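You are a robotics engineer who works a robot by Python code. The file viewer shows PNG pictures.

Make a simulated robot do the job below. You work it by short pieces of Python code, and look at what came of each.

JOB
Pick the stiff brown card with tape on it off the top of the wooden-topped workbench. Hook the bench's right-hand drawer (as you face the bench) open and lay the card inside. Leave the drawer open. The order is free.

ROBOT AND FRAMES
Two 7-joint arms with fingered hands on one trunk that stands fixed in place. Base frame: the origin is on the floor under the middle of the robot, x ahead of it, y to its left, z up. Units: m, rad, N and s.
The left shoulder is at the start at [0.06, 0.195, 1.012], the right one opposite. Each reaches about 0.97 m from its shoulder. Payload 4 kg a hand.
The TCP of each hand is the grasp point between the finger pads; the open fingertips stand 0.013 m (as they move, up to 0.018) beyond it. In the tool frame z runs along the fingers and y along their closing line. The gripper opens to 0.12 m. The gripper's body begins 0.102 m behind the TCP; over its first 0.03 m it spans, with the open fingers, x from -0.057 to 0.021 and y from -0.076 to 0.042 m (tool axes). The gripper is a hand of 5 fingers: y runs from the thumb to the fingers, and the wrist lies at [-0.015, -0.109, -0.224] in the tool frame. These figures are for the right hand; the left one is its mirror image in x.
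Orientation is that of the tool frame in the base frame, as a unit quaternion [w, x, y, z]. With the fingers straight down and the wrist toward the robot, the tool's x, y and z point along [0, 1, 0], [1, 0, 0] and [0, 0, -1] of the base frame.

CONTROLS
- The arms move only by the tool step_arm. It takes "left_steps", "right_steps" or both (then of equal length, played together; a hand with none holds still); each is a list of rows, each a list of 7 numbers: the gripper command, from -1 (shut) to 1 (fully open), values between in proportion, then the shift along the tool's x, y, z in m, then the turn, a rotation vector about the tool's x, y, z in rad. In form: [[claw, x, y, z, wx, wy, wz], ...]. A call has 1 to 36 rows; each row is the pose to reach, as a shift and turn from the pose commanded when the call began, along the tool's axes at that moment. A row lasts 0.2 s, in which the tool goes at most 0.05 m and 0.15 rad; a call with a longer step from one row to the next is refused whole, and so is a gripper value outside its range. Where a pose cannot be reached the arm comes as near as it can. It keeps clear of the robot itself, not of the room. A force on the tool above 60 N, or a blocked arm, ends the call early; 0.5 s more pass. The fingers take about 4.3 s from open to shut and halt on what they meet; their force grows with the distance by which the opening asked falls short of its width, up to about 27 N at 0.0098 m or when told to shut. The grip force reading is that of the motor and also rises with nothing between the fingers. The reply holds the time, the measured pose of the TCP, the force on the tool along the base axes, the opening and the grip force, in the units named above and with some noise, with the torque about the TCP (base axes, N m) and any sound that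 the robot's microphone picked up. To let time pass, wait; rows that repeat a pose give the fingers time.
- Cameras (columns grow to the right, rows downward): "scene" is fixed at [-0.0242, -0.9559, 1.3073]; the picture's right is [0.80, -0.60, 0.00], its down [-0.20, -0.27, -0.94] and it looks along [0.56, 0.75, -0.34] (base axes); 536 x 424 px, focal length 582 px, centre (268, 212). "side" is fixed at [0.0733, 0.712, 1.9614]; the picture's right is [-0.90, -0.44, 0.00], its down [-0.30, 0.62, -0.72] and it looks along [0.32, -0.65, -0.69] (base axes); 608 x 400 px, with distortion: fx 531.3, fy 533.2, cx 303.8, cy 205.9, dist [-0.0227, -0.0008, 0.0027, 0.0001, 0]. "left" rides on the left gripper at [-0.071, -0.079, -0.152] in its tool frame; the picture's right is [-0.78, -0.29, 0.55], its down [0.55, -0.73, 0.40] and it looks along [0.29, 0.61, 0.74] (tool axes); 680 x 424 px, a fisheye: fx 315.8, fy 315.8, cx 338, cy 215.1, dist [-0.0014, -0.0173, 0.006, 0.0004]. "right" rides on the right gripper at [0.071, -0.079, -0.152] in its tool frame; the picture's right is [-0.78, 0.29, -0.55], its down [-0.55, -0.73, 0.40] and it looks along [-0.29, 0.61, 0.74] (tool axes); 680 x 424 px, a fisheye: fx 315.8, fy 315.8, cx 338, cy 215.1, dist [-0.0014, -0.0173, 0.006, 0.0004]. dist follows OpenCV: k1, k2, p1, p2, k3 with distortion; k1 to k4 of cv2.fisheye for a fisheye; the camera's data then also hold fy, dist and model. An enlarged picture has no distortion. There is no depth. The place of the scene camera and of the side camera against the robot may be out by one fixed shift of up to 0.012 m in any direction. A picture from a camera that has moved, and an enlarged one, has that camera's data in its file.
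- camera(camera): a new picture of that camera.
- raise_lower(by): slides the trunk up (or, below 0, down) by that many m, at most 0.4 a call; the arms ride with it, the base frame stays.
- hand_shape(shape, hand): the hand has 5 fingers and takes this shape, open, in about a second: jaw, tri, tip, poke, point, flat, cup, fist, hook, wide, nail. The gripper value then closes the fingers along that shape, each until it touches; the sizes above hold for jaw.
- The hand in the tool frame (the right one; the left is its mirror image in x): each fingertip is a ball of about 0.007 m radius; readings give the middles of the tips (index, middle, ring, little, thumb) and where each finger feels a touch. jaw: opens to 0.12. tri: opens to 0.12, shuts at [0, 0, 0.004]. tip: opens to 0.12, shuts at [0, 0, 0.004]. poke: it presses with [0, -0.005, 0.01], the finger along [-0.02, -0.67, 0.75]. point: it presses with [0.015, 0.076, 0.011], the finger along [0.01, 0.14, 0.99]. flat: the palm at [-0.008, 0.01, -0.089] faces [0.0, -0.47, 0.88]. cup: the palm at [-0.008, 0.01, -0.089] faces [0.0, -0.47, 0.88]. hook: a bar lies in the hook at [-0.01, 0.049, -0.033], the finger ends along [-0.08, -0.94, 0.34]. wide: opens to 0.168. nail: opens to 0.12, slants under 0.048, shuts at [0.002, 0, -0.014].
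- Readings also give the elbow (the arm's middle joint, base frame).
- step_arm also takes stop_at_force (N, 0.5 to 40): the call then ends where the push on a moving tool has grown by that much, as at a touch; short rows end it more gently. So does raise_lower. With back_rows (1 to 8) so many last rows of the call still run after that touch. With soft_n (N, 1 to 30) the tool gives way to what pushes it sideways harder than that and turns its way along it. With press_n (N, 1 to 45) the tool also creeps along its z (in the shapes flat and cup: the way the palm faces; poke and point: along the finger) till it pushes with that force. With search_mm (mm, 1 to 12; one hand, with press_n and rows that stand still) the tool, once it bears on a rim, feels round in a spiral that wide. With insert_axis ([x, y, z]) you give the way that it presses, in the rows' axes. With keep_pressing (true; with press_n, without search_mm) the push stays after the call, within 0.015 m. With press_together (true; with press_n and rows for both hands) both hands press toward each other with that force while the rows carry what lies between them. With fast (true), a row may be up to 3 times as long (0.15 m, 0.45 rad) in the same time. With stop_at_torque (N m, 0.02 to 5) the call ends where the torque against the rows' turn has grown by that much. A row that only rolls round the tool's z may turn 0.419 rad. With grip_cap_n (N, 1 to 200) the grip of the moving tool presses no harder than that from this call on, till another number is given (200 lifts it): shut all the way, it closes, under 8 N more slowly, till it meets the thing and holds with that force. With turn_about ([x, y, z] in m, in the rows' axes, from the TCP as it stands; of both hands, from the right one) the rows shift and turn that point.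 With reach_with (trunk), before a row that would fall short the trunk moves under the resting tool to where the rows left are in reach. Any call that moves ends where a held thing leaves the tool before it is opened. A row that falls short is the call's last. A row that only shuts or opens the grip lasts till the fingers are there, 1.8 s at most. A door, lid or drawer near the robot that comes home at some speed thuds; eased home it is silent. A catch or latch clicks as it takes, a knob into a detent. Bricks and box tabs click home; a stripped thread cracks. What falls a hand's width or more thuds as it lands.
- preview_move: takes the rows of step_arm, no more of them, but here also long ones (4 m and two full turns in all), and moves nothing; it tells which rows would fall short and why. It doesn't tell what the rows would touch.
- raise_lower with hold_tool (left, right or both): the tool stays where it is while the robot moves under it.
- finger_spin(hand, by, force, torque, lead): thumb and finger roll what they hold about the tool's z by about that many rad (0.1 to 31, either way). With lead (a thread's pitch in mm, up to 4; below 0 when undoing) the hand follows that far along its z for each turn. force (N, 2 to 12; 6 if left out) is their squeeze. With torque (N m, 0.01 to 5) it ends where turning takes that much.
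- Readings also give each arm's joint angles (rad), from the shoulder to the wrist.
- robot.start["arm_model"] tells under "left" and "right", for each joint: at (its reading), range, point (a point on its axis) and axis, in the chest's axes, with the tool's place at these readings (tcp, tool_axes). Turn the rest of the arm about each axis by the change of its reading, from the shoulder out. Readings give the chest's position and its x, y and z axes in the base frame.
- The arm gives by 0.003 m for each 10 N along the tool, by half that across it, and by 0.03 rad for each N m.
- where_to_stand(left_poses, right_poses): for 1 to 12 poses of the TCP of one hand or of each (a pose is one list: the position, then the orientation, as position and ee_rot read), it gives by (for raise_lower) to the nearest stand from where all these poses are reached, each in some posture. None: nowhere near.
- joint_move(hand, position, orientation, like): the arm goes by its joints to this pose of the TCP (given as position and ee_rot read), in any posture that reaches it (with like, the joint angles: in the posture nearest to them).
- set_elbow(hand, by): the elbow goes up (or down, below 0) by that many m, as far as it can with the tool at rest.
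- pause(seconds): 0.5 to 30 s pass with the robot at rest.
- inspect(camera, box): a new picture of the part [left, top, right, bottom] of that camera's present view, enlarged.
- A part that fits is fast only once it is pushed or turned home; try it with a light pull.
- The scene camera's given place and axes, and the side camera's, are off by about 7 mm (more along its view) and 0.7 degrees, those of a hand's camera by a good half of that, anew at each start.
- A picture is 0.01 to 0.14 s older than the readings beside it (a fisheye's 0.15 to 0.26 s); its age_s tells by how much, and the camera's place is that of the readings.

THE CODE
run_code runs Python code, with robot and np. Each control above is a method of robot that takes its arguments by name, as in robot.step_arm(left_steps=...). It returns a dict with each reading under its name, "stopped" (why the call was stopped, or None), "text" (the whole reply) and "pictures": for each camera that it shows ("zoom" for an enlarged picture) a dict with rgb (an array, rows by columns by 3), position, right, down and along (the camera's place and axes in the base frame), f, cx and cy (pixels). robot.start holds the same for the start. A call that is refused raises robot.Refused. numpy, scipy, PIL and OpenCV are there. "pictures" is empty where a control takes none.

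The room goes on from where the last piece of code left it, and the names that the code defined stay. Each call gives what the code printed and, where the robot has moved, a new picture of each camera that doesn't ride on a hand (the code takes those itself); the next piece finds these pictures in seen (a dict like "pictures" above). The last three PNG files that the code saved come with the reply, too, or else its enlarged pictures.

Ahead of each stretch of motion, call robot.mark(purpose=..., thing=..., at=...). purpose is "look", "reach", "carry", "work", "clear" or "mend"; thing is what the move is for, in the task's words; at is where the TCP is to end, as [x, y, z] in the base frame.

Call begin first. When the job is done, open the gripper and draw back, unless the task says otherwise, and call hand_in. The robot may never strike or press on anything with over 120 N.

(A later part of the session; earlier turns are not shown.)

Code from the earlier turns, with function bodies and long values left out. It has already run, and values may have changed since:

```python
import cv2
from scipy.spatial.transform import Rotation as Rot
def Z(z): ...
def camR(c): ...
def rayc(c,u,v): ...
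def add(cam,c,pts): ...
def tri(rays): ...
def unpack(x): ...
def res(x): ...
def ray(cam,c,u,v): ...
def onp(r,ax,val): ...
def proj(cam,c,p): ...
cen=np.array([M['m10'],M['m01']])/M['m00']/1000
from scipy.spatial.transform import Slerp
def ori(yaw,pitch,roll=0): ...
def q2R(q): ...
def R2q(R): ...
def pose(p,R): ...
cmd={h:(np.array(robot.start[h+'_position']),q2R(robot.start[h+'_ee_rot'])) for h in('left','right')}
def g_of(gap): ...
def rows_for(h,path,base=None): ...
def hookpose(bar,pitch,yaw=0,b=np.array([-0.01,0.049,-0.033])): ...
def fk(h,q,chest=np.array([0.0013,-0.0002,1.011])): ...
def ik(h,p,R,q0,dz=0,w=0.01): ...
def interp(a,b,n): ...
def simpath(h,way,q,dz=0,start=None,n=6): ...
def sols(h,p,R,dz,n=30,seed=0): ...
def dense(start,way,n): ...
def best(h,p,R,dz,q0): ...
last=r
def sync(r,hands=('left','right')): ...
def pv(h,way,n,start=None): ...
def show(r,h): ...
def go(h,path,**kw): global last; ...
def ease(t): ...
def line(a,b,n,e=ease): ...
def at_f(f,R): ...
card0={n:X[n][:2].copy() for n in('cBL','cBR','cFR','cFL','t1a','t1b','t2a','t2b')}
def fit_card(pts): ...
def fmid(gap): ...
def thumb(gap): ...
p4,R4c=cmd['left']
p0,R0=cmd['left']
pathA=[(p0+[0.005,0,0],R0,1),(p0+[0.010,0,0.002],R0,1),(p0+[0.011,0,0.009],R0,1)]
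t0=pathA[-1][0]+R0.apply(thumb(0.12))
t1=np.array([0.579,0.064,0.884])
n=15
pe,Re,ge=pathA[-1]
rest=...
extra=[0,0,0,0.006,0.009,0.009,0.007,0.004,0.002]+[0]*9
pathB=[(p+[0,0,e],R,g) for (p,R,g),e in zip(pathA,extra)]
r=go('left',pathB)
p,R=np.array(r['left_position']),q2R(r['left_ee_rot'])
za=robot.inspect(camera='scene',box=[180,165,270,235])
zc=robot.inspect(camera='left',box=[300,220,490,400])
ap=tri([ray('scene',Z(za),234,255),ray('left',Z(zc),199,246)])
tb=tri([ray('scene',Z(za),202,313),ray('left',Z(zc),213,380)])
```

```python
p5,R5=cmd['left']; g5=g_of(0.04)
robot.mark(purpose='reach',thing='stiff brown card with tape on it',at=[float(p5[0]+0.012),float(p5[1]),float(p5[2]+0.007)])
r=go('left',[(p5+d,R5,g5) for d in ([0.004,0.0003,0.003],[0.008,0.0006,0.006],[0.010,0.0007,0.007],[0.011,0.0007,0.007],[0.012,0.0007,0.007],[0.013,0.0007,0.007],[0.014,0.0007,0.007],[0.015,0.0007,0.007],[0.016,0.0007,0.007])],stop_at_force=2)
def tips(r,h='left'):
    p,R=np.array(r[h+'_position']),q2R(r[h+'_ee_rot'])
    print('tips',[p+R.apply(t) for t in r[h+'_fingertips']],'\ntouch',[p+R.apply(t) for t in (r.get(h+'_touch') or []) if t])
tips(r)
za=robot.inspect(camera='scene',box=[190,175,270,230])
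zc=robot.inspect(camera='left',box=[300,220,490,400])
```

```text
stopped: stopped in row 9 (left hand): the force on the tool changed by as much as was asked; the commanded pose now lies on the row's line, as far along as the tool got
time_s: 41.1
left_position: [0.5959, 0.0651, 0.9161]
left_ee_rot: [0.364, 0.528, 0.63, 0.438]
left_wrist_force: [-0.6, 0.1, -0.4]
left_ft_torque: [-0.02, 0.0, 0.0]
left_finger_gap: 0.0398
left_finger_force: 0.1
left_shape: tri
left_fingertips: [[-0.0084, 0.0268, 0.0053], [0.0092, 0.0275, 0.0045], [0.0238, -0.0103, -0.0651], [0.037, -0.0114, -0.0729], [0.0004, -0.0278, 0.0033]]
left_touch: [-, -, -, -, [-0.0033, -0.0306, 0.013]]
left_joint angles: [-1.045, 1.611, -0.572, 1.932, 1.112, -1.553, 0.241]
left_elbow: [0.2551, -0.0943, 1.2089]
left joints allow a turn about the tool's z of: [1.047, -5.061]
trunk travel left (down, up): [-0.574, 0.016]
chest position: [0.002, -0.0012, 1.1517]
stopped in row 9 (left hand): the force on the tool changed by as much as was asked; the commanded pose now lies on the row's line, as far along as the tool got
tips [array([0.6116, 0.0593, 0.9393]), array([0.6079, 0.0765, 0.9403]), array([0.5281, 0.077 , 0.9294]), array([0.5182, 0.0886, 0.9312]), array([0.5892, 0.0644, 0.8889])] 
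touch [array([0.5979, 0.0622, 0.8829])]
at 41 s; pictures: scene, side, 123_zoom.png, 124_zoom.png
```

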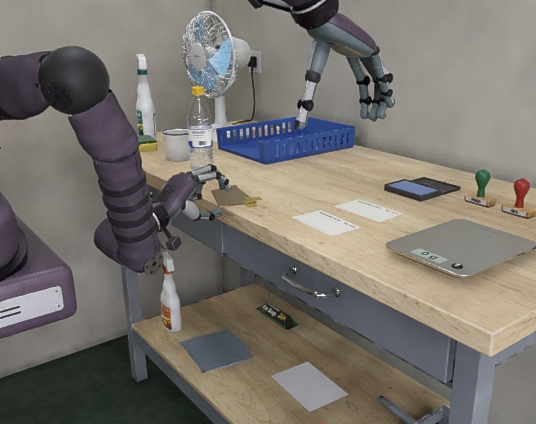

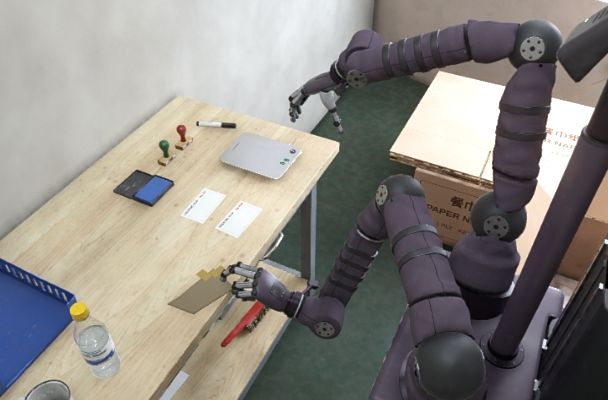

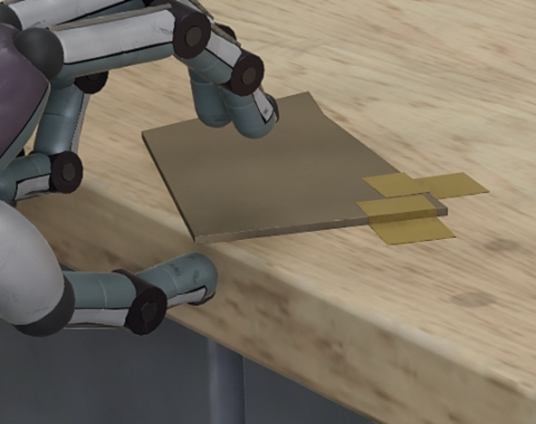

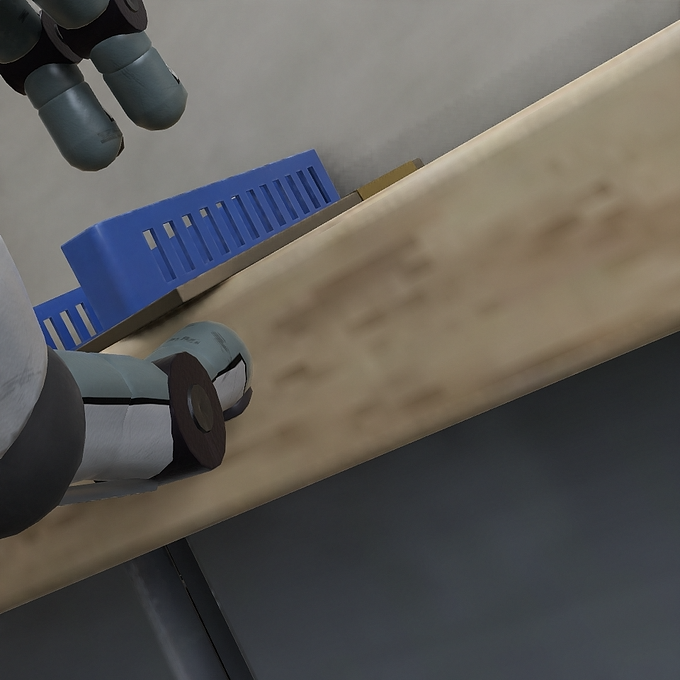

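```python
p5,R5=cmd['left']
robot.mark(purpose='work',thing='stiff brown card with tape on it',at=[float(p5[0]),float(p5[1]),float(p5[2]+0.023)])
r=go('left',[(p5+[-0.0004,0,d],R5,g5) for d in (0.002,0.0035,0.005,0.0065,0.008,0.0095,0.011)],stop_at_force=8)
tips(r)
za=robot.inspect(camera='scene',box=[190,175,270,230])
zb=robot.inspect(camera='side',box=[165,250,265,325])
zc=robot.inspect(camera='left',box=[300,220,490,400])
```

```text
stopped: None
time_s: 43.0
left_position: [0.5959, 0.0653, 0.9255]
left_ee_rot: [0.364, 0.528, 0.63, 0.438]
left_wrist_force: [-0.3, -0.4, 0.5]
left_ft_torque: [-0.02, 0.01, 0.02]
left_finger_gap: 0.0401
left_finger_force: 0.1
left_shape: tri
left_fingertips: [[-0.0084, 0.0268, 0.0053], [0.0092, 0.0275, 0.0045], [0.0238, -0.0103, -0.0651], [0.037, -0.0114, -0.0729], [0.0004, -0.0278, 0.0033]]
left_joint angles: [-1.056, 1.587, -0.579, 1.957, 1.107, -1.548, 0.241]
left_elbow: [0.2489, -0.094, 1.2166]
left joints allow a turn about the tool's z of: [1.047, -5.236]
trunk travel left (down, up): [-0.574, 0.016]
chest position: [0.002, -0.0012, 1.1517]
tips [array([0.6116, 0.0595, 0.9487]), array([0.6079, 0.0767, 0.9497]), array([0.5281, 0.0772, 0.9388]), array([0.5182, 0.0888, 0.9406]), array([0.5892, 0.0646, 0.8983])] 
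touch []
at 43 s; pictures: scene, side, 127_zoom.png, 128_zoom.png, 129_zoom.png
```

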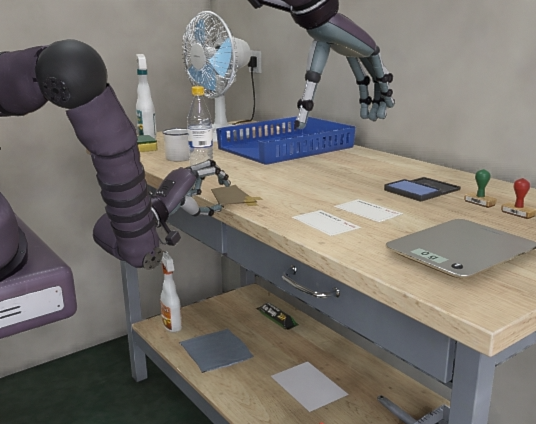

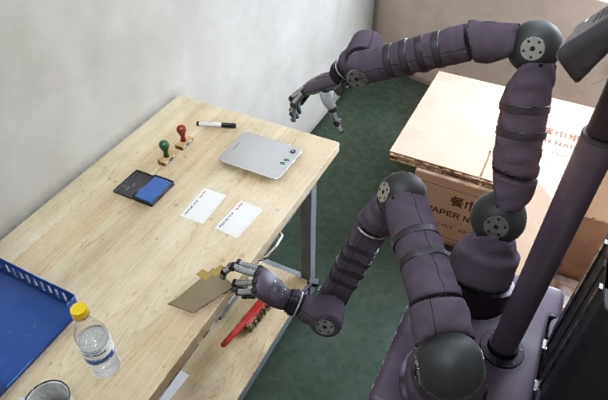

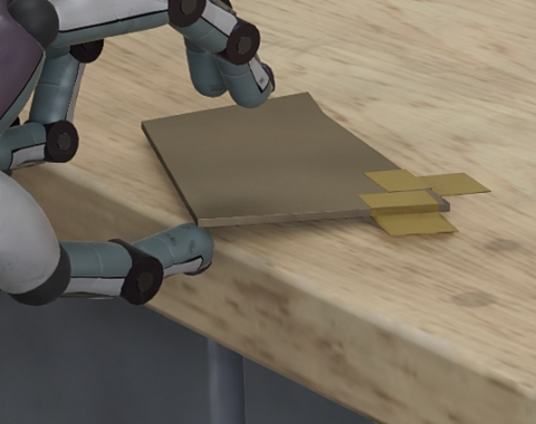

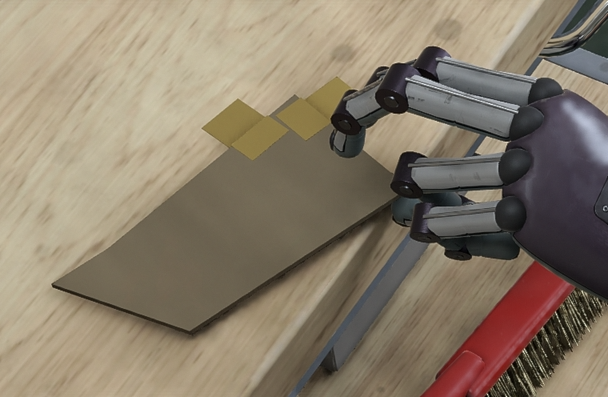

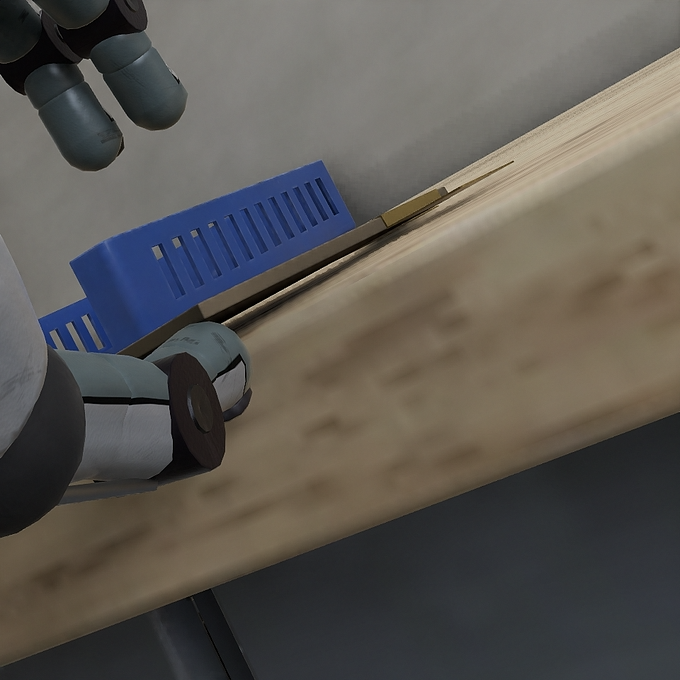

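```python
za_prev=za
p5,R5=cmd['left']
r=go('left',[(p5+d,R5,g5) for d in ([0,-0.0004,0.002],[0,-0.0008,0.005],[0,-0.0012,0.008],[0.0002,-0.0015,0.011],[0.002,-0.0015,0.013],[0.004,-0.001,0.0135],[0.006,-0.0005,0.0135])],stop_at_force=6)
tips(r)
za=robot.inspect(camera='scene',box=[190,175,270,230])
zb=robot.inspect(camera='side',box=[165,250,265,325])
zc=robot.inspect(camera='left',box=[300,220,490,400])
```

```text
stopped: None
time_s: 45.0
left_position: [0.6032, 0.0651, 0.9395]
left_ee_rot: [0.364, 0.527, 0.63, 0.438]
left_wrist_force: [-0.1, -0.5, 0.4]
left_ft_torque: [0.03, 0.0, 0.0]
left_finger_gap: 0.0401
left_finger_force: 0.0
left_shape: tri
left_fingertips: [[-0.0084, 0.0268, 0.0053], [0.0092, 0.0275, 0.0045], [0.0238, -0.0103, -0.0651], [0.037, -0.0114, -0.0729], [0.0004, -0.0278, 0.0033]]
left_joint angles: [-1.063, 1.553, -0.597, 1.967, 1.089, -1.529, 0.227]
left_elbow: [0.2532, -0.0958, 1.23]
left joints allow a turn about the tool's z of: [1.222, -3.491]
trunk travel left (down, up): [-0.574, 0.016]
chest position: [0.0021, -0.0012, 1.1517]
tips [array([0.6188, 0.0593, 0.9627]), array([0.6152, 0.0766, 0.9637]), array([0.5354, 0.0769, 0.9528]), array([0.5255, 0.0885, 0.9545]), array([0.5966, 0.0644, 0.9123])] 
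touch []
at 45 s; pictures: scene, side, 132_zoom.png, 133_zoom.png, 134_zoom.png
```

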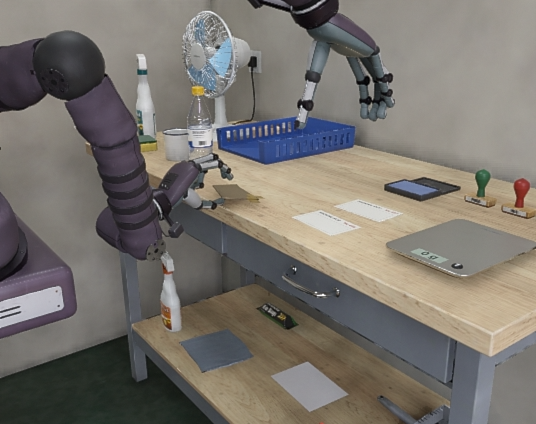

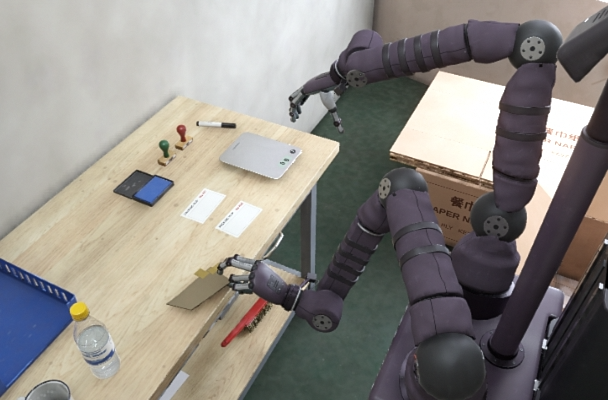

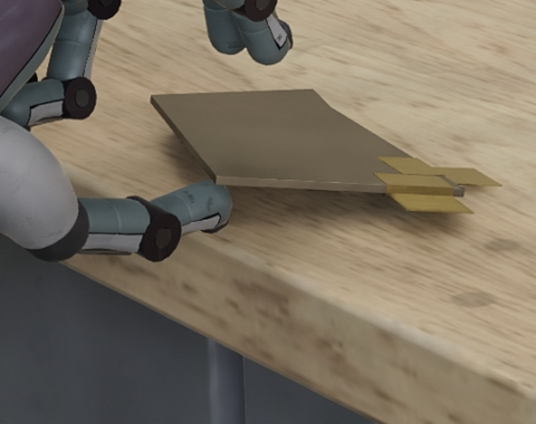

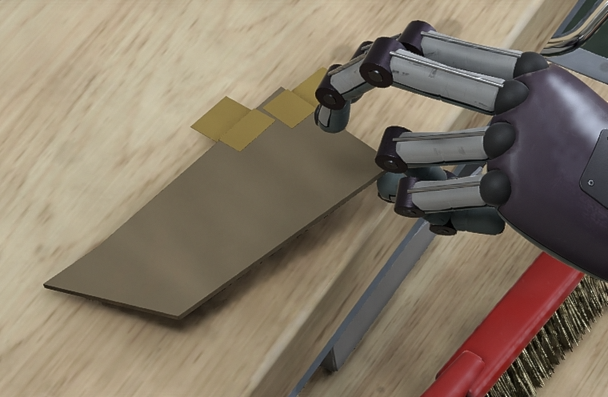

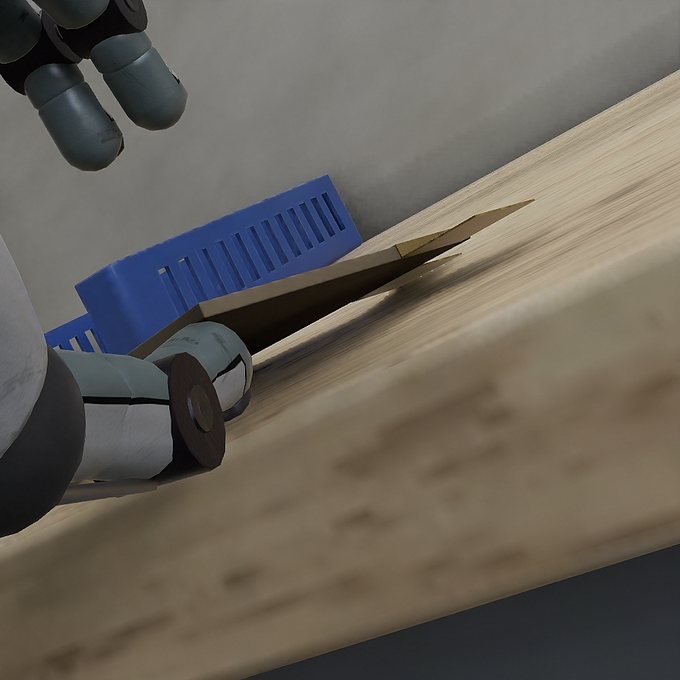

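```python
cb=tri([ray('scene',Z(za),313,89),ray('side',Z(zb),42,285)]); cf=tri([ray('scene',Z(za),150,95),ray('side',Z(zb),179,315)]); print('cBL',cb,'cFL',cf)
cb=cb+[0.001,0.0005,0]
p5,R5=cmd['left']; th5=np.array([0.0004,-0.0278,0.0033])
tb0=p5+R5.apply(th5); d=tb0[:2]-cb[:2]; rad=np.linalg.norm(d); g0=np.arctan2(-d[1],-d[0]); print(tb0,rad,np.degrees(g0))
Rend=ori(-3,6); sl=Slerp([0,1],Rot.concatenate([R5,Rend]))
arc=[]; n=16
for i in range(1,n+1):
    u=ease(i/n); g=g0+(np.radians(16)-g0)*u; rr_=rad-0.004*min(1,u*1.3)
    tp=np.array([cb[0]-rr_*np.cos(g),cb[1]-rr_*np.sin(g),tb0[2]-0.012*ease(max(0,(u-0.35)/0.65))])
    R=sl(u); arc.append((tp-R.apply(th5),R,g5)); print(tp)
pe,Re,_=arc[-1]
rest=dense(arc[-1],[(pe+[0.035,0,-0.012],Re,g5),([0.56,0.12,1.0],ori(0,30),0),([0.50,-0.03,0.85],ori(0,65),0)],[3,4,8])
print(robot.preview_move(left_steps=rows_for('left',arc+rest))['text'].split('\n')[0])
```

```text
cBL [0.7122 0.1793 0.9045] cFL [0.6399 0.1721 0.9177]
[0.5948 0.0639 0.9134] 0.16566046457096467 44.39567882240541
[0.5942 0.0646 0.9134]
[0.5926 0.0666 0.9134]
[0.59   0.0698 0.9134]
[0.5869 0.0739 0.9134]
[0.5833 0.079  0.9134]
[0.5795 0.0848 0.9134]
[0.5758 0.0911 0.9132]
[0.5723 0.0978 0.9118]
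[0.5691 0.1046 0.9096]
[0.5663 0.1113 0.9072]
[0.5639 0.1177 0.9049]
[0.5617 0.1234 0.9032]
[0.56   0.1282 0.9021]
[0.5588 0.132  0.9016]
[0.5581 0.1344 0.9014]
[0.5578 0.1353 0.9014]
every row is in reach
at 45 s; pictures: scene, side
```

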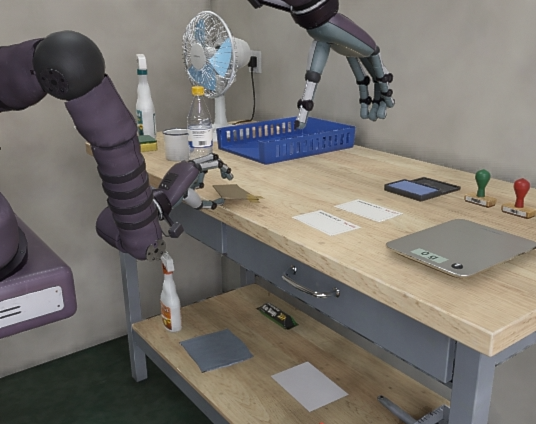

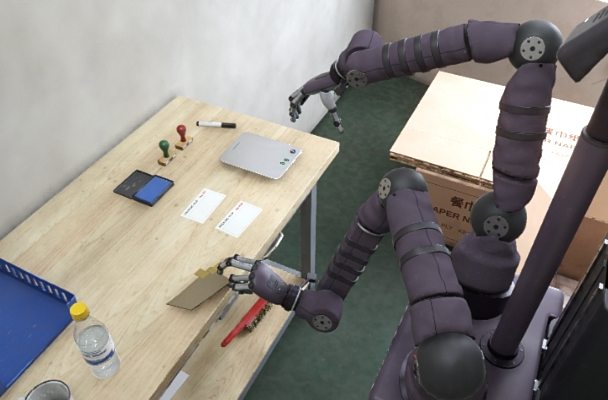

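```python
robot.mark(purpose='work',thing='stiff brown card with tape on it',at=[float(a) for a in arc[-1][0]])
r=go('left',arc)
tips(r)
za=robot.inspect(camera='scene',box=[170,160,270,230])
zb=robot.inspect(camera='side',box=[155,255,255,330])
zc=robot.inspect(camera='left',box=[300,220,490,400])
```

```text
stopped: None
time_s: 48.5
left_position: [0.56, 0.1376, 0.929]
left_ee_rot: [0.484, 0.541, 0.51, 0.462]
left_wrist_force: [0.7, 0.6, 0.4]
left_ft_torque: [-0.01, 0.0, -0.02]
left_finger_gap: 0.0401
left_finger_force: 0.0
left_shape: tri
left_fingertips: [[-0.0084, 0.0268, 0.0053], [0.0092, 0.0275, 0.0045], [0.0238, -0.0103, -0.0651], [0.037, -0.0114, -0.0729], [0.0004, -0.0278, 0.0033]]
left_joint angles: [-0.869, 1.873, -0.702, 1.974, 1.079, -1.958, 0.688]
left_elbow: [0.2922, -0.069, 1.111]
left joints allow a turn about the tool's z of: [0.524, -5.411]
trunk travel left (down, up): [-0.574, 0.016]
chest position: [0.0021, -0.0009, 1.1517]
tips [array([0.5676, 0.1286, 0.955 ]), array([0.5678, 0.1462, 0.9559]), array([0.4955, 0.1649, 0.9257]), array([0.4884, 0.1785, 0.9255]), array([0.5604, 0.1382, 0.901 ])] 
touch []
at 48 s; pictures: scene, side, 139_zoom.png, 140_zoom.png, 141_zoom.png
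```

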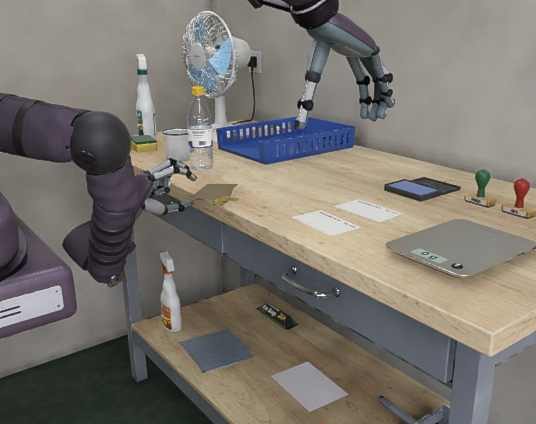

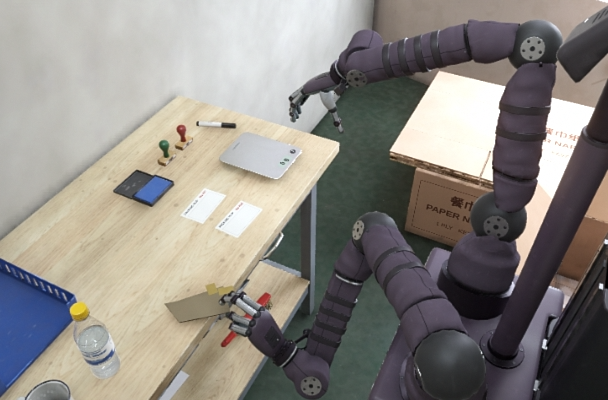

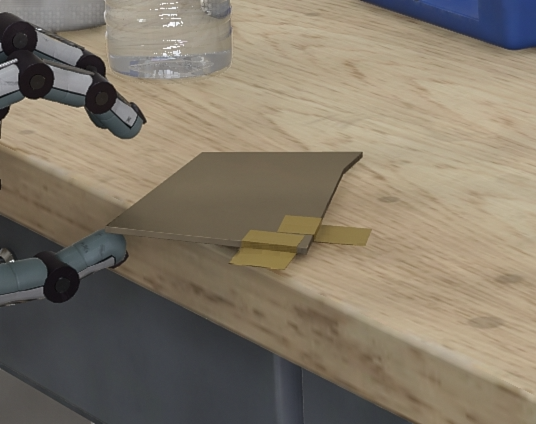

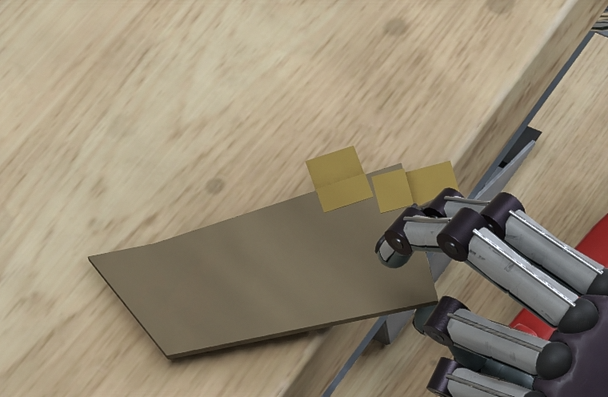

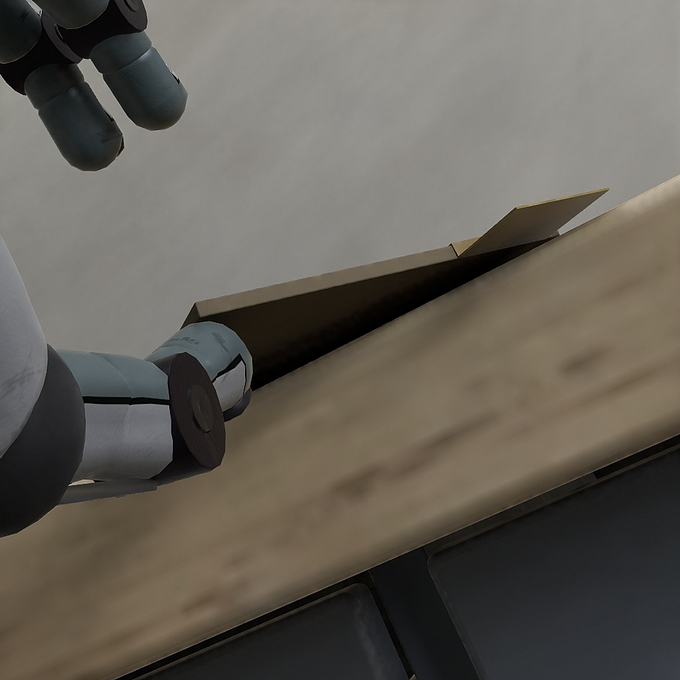

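```python
os_=dict(cFL=(202,153),cBL=(362,152),cFR=(107,226),cBR=(309,248))
od_=dict(cFL=(168,357),cBL=(88,257),cFR=(437,301),cBR=(401,163))
pts={n:tri([ray('scene',Z(za),*os_[n]),ray('side',Z(zb),*od_[n])]) for n in os_}
cc,al,e=fit_card(pts); print(pts,cc,al,e)
def cardpts(cc,al):
    a=np.radians(al); Rm=np.array([[np.cos(a),-np.sin(a)],[np.sin(a),np.cos(a)]]); return {n:Rm@(v-cen)+cc for n,v in card0.items()}
cp=cardpts(cc,al); print(cp)
pg=np.array([cp[n] for n in('cBL','kink','cBR','cFR','cFL')],np.float32)*1000
for y in (0.134,0.137,0.140):
    print(y,[round(cv2.pointPolygonTest(pg,(584.0,1000*(y+dy)),True),1) for dy in(-0.009,0,0.009)])
print(cmd['left'][0],np.array(r['left_position']))
```

```text
{'cFL': array([0.6488, 0.2099, 0.9095]), 'cBL': array([0.7154, 0.1803, 0.9046]), 'cFR': array([0.558 , 0.1341, 0.9126]), 'cBR': array([0.6173, 0.0728, 0.9066])} [0.6329 0.1469] -36.97894780822445 0.0005711971414084083
{'cBL': array([0.7159, 0.1806]), 'cBR': array([0.6171, 0.0732]), 'cFR': array([0.5576, 0.1338]), 'cFL': array([0.6488, 0.2095]), 't1a': array([0.5825, 0.0769]), 't1b': array([0.5984, 0.0605]), 't2a': array([0.645 , 0.0721]), 't2b': array([0.6604, 0.0893]), 'kink': array([0.6921, 0.1611])}
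0.134 [12.7, 16.7, 9.8]
0.137 [14.8, 14.4, 7.5]
0.14 [16.9, 12.1, 5.2]
[0.5574 0.1349 0.9294] [0.56   0.1376 0.929 ]
at 48 s; pictures: none, as the robot has not moved
```

```python
pm=np.array(r['left_position']); cmd['left']=(cmd['left'][0]*0.25+pm*0.75,cmd['left'][1])
p6,R6=cmd['left']; R7=ori(0,7.5)
p7=np.array([0.5815,0.1325,0.9032])
print('thumb closed',p7+R7.apply([0,-0.009,0.004]),'fingers',p7+R7.apply([0,0.008,0.005]))
robot.mark(purpose='reach',thing='stiff brown card with tape on it',at=[float(a) for a in p7])
sl=Slerp([0,1],Rot.concatenate([R6,R7]))
dz=[0.002,0.006,0.011,0.017,0.022,0.025,None,None,None,None,None]
us=[0,0,0,0.08,0.3,0.6,0.85,0.97,1,1,1]
gaps=[0.04,0.04,0.04,0.04,0.036,0.031,0.026,0.021,0.016,0.011,0]
path=[]
for d,u,gp in zip(dz,us,gaps):
    p=p6*(1-u)+p7*u; p[2]=p7[2] if d is None else p6[2]-d
    path.append((p,sl(u),g_of(gp)))
path.append((p7,R7,-1))
r=go('left',path)
tips(r)
za=robot.inspect(camera='scene',box=[170,160,270,230])
zb=robot.inspect(camera='side',box=[155,255,255,330])
zc=robot.inspect(camera='left',box=[300,220,490,400])
```

```text
thumb closed [0.5843 0.1325 0.8938] fingers [0.5875 0.1325 0.9105]
stopped: None
time_s: 52.0
left_position: [0.5803, 0.1306, 0.9034]
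left_ee_rot: [0.47, 0.533, 0.526, 0.467]
left_wrist_force: [-0.4, -0.3, 0.9]
left_mean force: [-0.4, -0.31, 0.22]
left_ft_torque: [0.05, -0.11, -0.04]
left_finger_gap: 0.0055
left_finger_force: 26.8
left_shape: tri
left_fingertips: [[-0.0083, 0.0089, 0.0029], [0.01, 0.0092, 0.003], [0.0243, -0.008, -0.076], [0.038, -0.0086, -0.0823], [-0.0004, -0.0025, 0.0017]]
left_touch: [[-0.0084, 0.0051, 0.0022], [0.0085, 0.0053, 0.0102], -, -, [-0.0005, 0.001, 0.0014]]
left_joint angles: [-0.846, 1.887, -0.689, 1.868, 1.073, -1.901, 0.59]
left_elbow: [0.293, -0.0685, 1.1003]
left joints allow a turn about the tool's z of: [2.269, -5.236]
trunk travel left (down, up): [-0.574, 0.016]
chest position: [0.002, -0.001, 1.1517]
tips [array([0.5842, 0.1222, 0.9119]), array([0.5845, 0.1405, 0.9122]), array([0.5041, 0.1557, 0.9048]), array([0.498 , 0.1694, 0.905 ]), array([0.5817, 0.1302, 0.9007])] 
touch [array([0.583 , 0.1222, 0.9082]), array([0.5912, 0.139 , 0.9074]), array([0.5818, 0.1301, 0.9042])]
at 52 s; pictures: scene, side, 144_zoom.png, 145_zoom.png, 146_zoom.png
```

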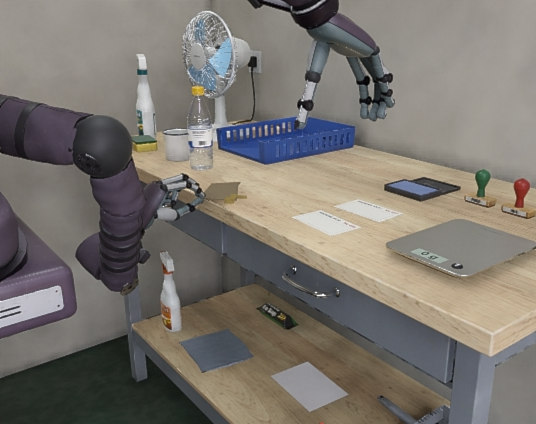

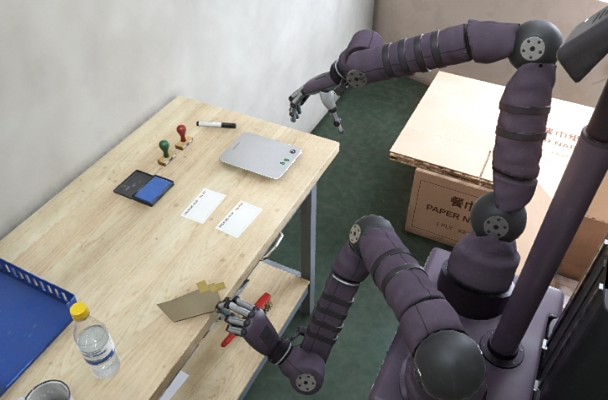

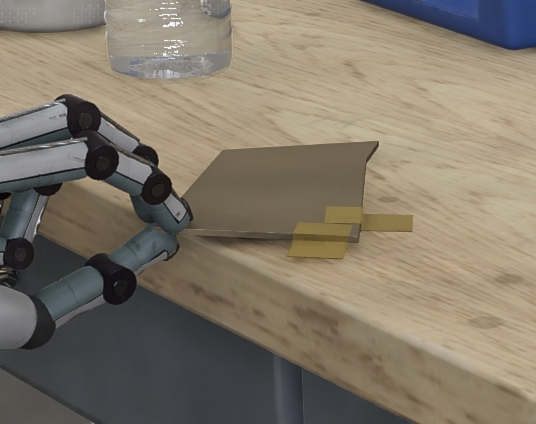

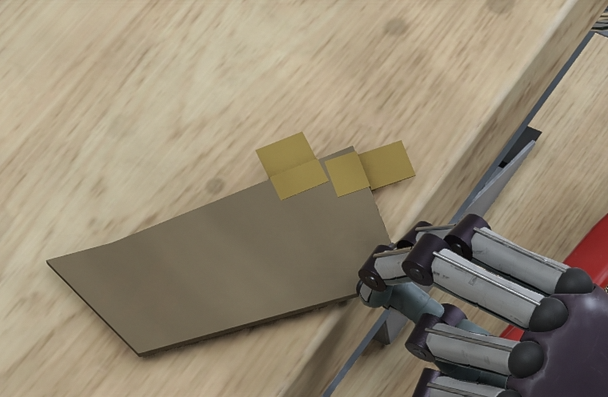

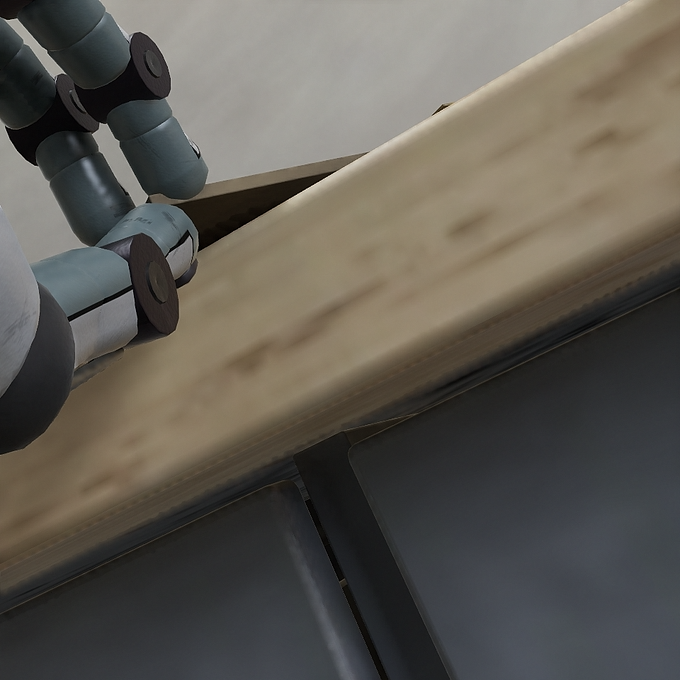

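```python
os_=dict(cFL=(222,150),cBL=(378,141),cBR=(359,237))
od_=dict(cFL=(139,354),cBL=(46,261),cBR=(352,147))
pts={n:tri([ray('scene',Z(za),*os_[n]),ray('side',Z(zb),*od_[n])]) for n in os_}
cc,al,e=fit_card(pts); print(pts,cc,al,e); cp=cardpts(cc,al); print(cp)
z1_=robot.inspect(camera='scene',box=[188,186,228,216])
z2_=robot.inspect(camera='left',box=[320,255,385,325])
z3_=robot.inspect(camera='side',box=[198,288,236,316])
```

```text
{'cFL': array([0.6617, 0.2136, 0.9078]), 'cBL': array([0.731 , 0.1906, 0.9045]), 'cBR': array([0.6432, 0.0747, 0.9056])} [0.6518 0.1495] -31.551436868932477 0.0003314953685260025
{'cBL': array([0.7312, 0.1909]), 'cBR': array([0.643 , 0.0746]), 'cFR': array([0.578 , 0.1293]), 'cFL': array([0.6617, 0.2134]), 't1a': array([0.6082, 0.075 ]), 't1b': array([0.6256, 0.0603]), 't2a': array([0.6708, 0.0762]), 't2b': array([0.6846, 0.0948]), 'kink': array([0.7094, 0.1693])}
at 52 s; pictures: 148_zoom.png, 149_zoom.png, 150_zoom.png
```

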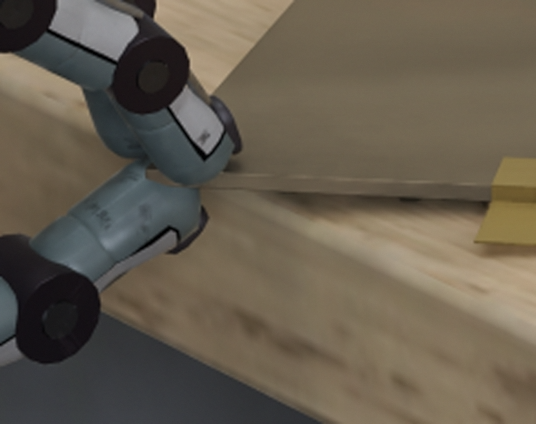

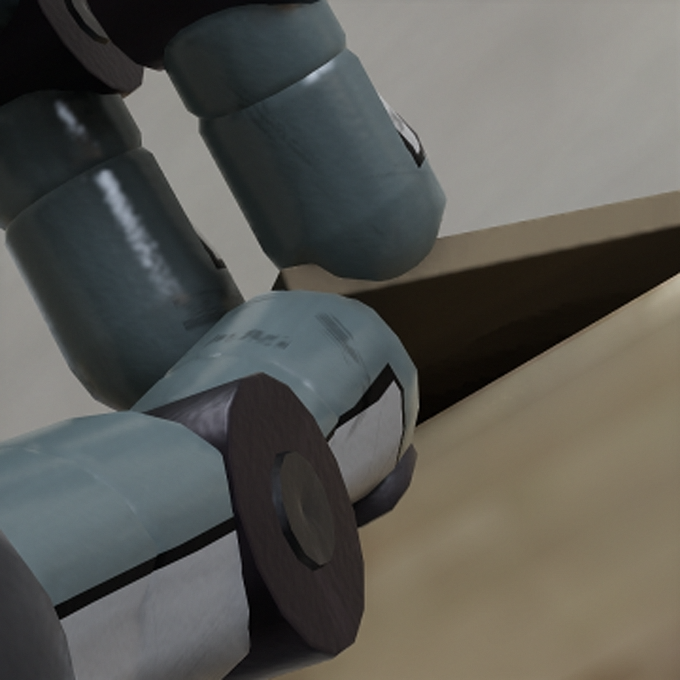

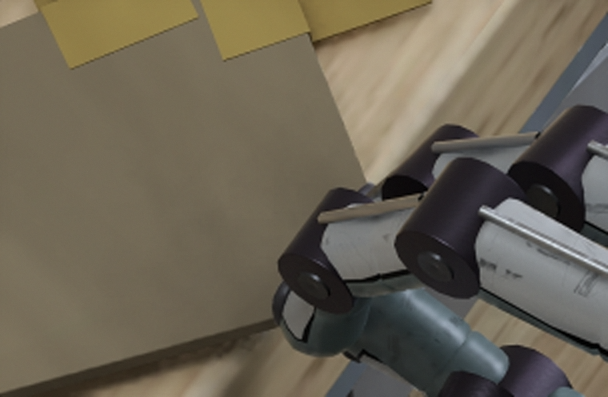

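```python
old_path=path
print(np.array(rows_for('left',old_path,base=(p6,R6))).round(4))
print(robot.preview_move(left_steps=rows_for('left',[(p6,R6,-1)]+[(p,R,-1) for p,R,g in old_path]))['text'])
q=np.array([-0.869, 1.873, -0.702, 1.974, 1.079, -1.958, 0.688])
for p,R,g in old_path:
    q,e,er,pp=ik('left',p,R,q,0.1406); print(p,q.round(3),round(e,4),(p+R.apply(thumb((g+1)*0.06))))
print(last['text'])
```

```text
[[-0.3333 -0.     -0.002   0.0002  0.      0.      0.    ]
 [-0.3333 -0.     -0.006   0.0006  0.      0.      0.    ]
 [-0.3333 -0.     -0.0109  0.0011  0.      0.      0.    ]
 [-0.3333 -0.0003 -0.0167  0.0036  0.0021  0.0042 -0.0005]
 [-0.4    -0.001  -0.0212  0.009   0.0079  0.0156 -0.0018]
 [-0.4833 -0.002  -0.0235  0.0159  0.0157  0.0312 -0.0037]
 [-0.5667 -0.0028 -0.0238  0.0216  0.0222  0.0442 -0.0052]
 [-0.65   -0.0032 -0.0235  0.0243  0.0254  0.0504 -0.006 ]
 [-0.7333 -0.0033 -0.0234  0.0249  0.0262  0.052  -0.0062]
 [-0.8167 -0.0033 -0.0234  0.0249  0.0262  0.052  -0.0062]
 [-1.     -0.0033 -0.0234  0.0249  0.0262  0.052  -0.0062]
 [-1.     -0.0033 -0.0234  0.0249  0.0262  0.052  -0.0062]]
every row is in reach
left fingertips at the last pose, as now bent (base frame): [[0.585, 0.123, 0.912], [0.585, 0.141, 0.912], [0.503, 0.156, 0.905], [0.497, 0.17, 0.906], [0.581, 0.131, 0.9]]
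[0.5594 0.1369 0.9271] [-0.866  1.876 -0.699  1.963  1.078 -1.954  0.684] 0.0 [0.5602 0.1369 0.8989]
[0.5594 0.1369 0.9231] [-0.861  1.884 -0.697  1.952  1.08  -1.956  0.681] 0.0 [0.5602 0.1369 0.8949]
[0.5594 0.1369 0.9181] [-0.855  1.894 -0.694  1.939  1.082 -1.958  0.677] 0.0 [0.5602 0.1369 0.8899]
[0.5611 0.1366 0.9121] [-0.849  1.903 -0.691  1.92   1.083 -1.954  0.665] 0.0 [0.5619 0.1365 0.8839]
[0.566  0.1356 0.9071] [-0.846  1.904 -0.689  1.9    1.081 -1.939  0.643] 0.0 [0.5669 0.1356 0.8808]
[0.5726 0.1343 0.9041] [-0.846  1.897 -0.688  1.883  1.077 -1.915  0.616] 0.0 [0.5736 0.1342 0.8803]
[0.5782 0.1332 0.9032] [-0.848  1.889 -0.688  1.873  1.073 -1.895  0.594] 0.0 [0.5793 0.1332 0.8819]
[0.5808 0.1326 0.9032] [-0.849  1.884 -0.689  1.869  1.071 -1.886  0.584] 0.0 [0.5822 0.1326 0.8844]
[0.5815 0.1325 0.9032] [-0.85   1.883 -0.689  1.868  1.071 -1.883  0.582] 0.0 [0.5832 0.1325 0.8868]
[0.5815 0.1325 0.9032] [-0.85   1.883 -0.689  1.868  1.071 -1.883  0.582] 0.0 [0.5835 0.1325 0.8893]
[0.5815 0.1325 0.9032] [-0.85   1.883 -0.689  1.868  1.071 -1.883  0.582] 0.0 [0.5842 0.1325 0.8948]
[0.5815 0.1325 0.9032] [-0.85   1.883 -0.689  1.868  1.071 -1.883  0.582] 0.0 [0.5842 0.1325 0.8948]
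time_s: 52.0
left_position: [0.5803, 0.1306, 0.9034]
left_ee_rot: [0.47, 0.533, 0.526, 0.467]
left_wrist_force: [-0.4, -0.3, 0.9]
left_mean force: [-0.4, -0.31, 0.22]
left_ft_torque: [0.05, -0.11, -0.04]
left_finger_gap: 0.0055
left_finger_force: 26.8
left_shape: tri
left_fingertips: [[-0.0083, 0.0089, 0.0029], [0.01, 0.0092, 0.003], [0.0243, -0.008, -0.076], [0.038, -0.0086, -0.0823], [-0.0004, -0.0025, 0.0017]]
left_touch: [[-0.0084, 0.0051, 0.0022], [0.0085, 0.0053, 0.0102], -, -, [-0.0005, 0.001, 0.0014]]
left_joint angles: [-0.846, 1.887, -0.689, 1.868, 1.073, -1.901, 0.59]
left_elbow: [0.293, -0.0685, 1.1003]
right_position: [0.5553, -0.3325, 1.1527]
right_ee_rot: [-0.001, 0.708, 0.707, 0.0]
right_wrist_force: [0.3, -0.8, -0.1]
right_mean force: [-0.03, -0.14, 0.12]
right_ft_torque: [-0.02, 0.0, -0.01]
right_finger_gap: 0.1198
right_finger_force: 0.0
right_shape: jaw
right_fingertips: [[0.0064, 0.0675, 0.0053], [-0.0104, 0.0669, 0.0047], [-0.0277, 0.0681, -0.0002], [-0.0435, 0.0686, -0.0178], [-0.0002, -0.0669, 0.0026]]
right_joint angles: [-0.024, 0.0, -0.051, 2.018, -0.56, 0.51, 0.265]
right_elbow: [0.0948, -0.3116, 1.4814]
left joints allow a turn about the tool's z of: [2.269, -5.236]
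trunk travel left (down, up): [-0.574, 0.016]
chest position: [0.002, -0.001, 1.1517]
chest axes: [[1.0, 0.0, -0.0015], [0.0, 1.0, 0.0011], [0.0015, -0.0011, 1.0]]
at 52 s; pictures: scene, side
```

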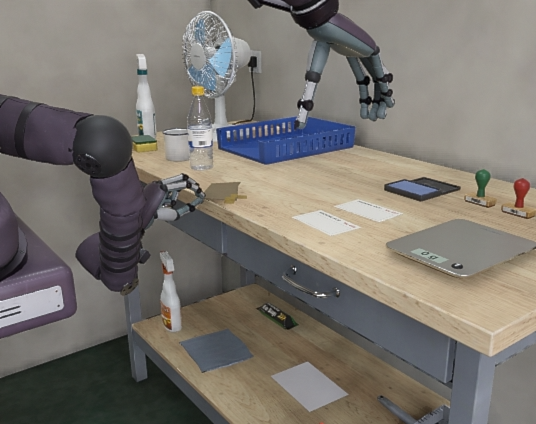

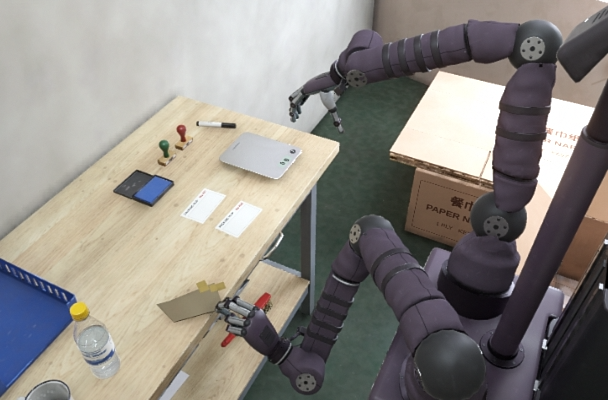

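```python
p7,R7=cmd['left']
p8=p7+[-0.024,-0.008,0]
robot.mark(purpose='mend',thing='stiff brown card with tape on it',at=[float(a) for a in p8])
r=go('left',line((p7,R7,-1),(p8,R7,-1),6))
tips(r)
za0=robot.inspect(camera='scene',box=[170,160,270,230])
```

```text
stopped: None
time_s: 53.8
left_position: [0.5561, 0.1226, 0.9047]
left_ee_rot: [0.47, 0.533, 0.526, 0.467]
left_wrist_force: [0.8, 0.1, 1.1]
left_ft_torque: [-0.01, -0.16, -0.04]
left_finger_gap: 0.0055
left_finger_force: 27.2
left_shape: tri
left_fingertips: [[-0.0083, 0.0089, 0.0029], [0.01, 0.0092, 0.003], [0.0236, -0.0055, -0.0778], [0.0378, -0.0062, -0.0834], [-0.0004, -0.0025, 0.0017]]
left_touch: [[-0.0085, 0.0032, 0.0033], [0.0088, 0.0055, 0.0103], -, -, [-0.0007, 0.001, 0.001]]
left_joint angles: [-0.888, 1.892, -0.646, 1.915, 1.121, -1.93, 0.606]
left_elbow: [0.2819, -0.0745, 1.1009]
left joints allow a turn about the tool's z of: [0.698, -5.236]
trunk travel left (down, up): [-0.574, 0.016]
chest position: [0.002, -0.001, 1.1514]
tips [array([0.56  , 0.1142, 0.9132]), array([0.5603, 0.1325, 0.9135]), array([0.4785, 0.147 , 0.9088]), array([0.473 , 0.1612, 0.9088]), array([0.5575, 0.1222, 0.902 ])] 
touch [array([0.5597, 0.1141, 0.9074]), array([0.5671, 0.1313, 0.9089]), array([0.5572, 0.1219, 0.9056])]
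at 54 s; pictures: scene, side, 154_zoom.png
```

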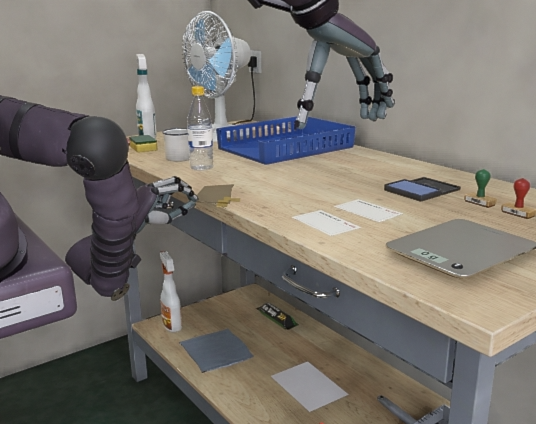

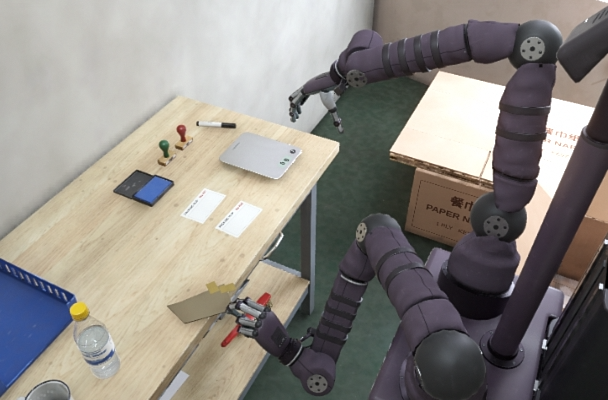

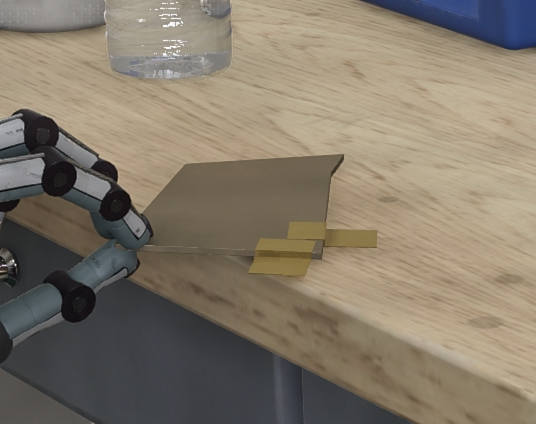

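```python
p8,R7=cmd['left']
path=[(p8+[0,0,-d],R7,g_of(gp)) for d,gp in zip((0.0005,0.0015,0.0025,0.003,0.003,0.003),(0.005,0.010,0.015,0.020,0.025,0.030))]
r=go('left',path)
tips(r)
za=robot.inspect(camera='scene',box=[170,160,270,230])
zb=robot.inspect(camera='side',box=[155,255,255,330])
zc=robot.inspect(camera='left',box=[300,220,490,400])
```

```text
stopped: None
time_s: 55.9
left_position: [0.5564, 0.1215, 0.9003]
left_ee_rot: [0.469, 0.534, 0.527, 0.466]
left_wrist_force: [-0.4, -0.1, 0.3]
left_mean force: [-0.11, -0.08, -0.02]
left_ft_torque: [-0.01, -0.03, 0.01]
left_finger_gap: 0.0328
left_finger_force: 0.1
left_shape: tri
left_fingertips: [[-0.0092, 0.0226, 0.0049], [0.0094, 0.0219, 0.005], [0.0239, -0.0098, -0.0654], [0.0375, -0.0113, -0.0742], [-0.0002, -0.0257, 0.0046]]
left_touch: [-, -, -, -, [-0.0021, -0.0205, 0.0019]]
left_joint angles: [-0.885, 1.895, -0.642, 1.909, 1.119, -1.929, 0.604]
left_elbow: [0.2854, -0.0764, 1.0994]
left joints allow a turn about the tool's z of: [0.698, -5.236]
trunk travel left (down, up): [-0.574, 0.016]
chest position: [0.002, -0.001, 1.1514]
tips [array([0.564 , 0.1121, 0.9221]), array([0.5642, 0.1307, 0.9214]), array([0.4905, 0.1461, 0.8989]), array([0.4818, 0.1598, 0.8985]), array([0.5577, 0.1214, 0.8742])] 
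touch [array([0.5557, 0.1195, 0.8797])]
at 56 s; pictures: scene, side, 157_zoom.png, 158_zoom.png, 159_zoom.png
```

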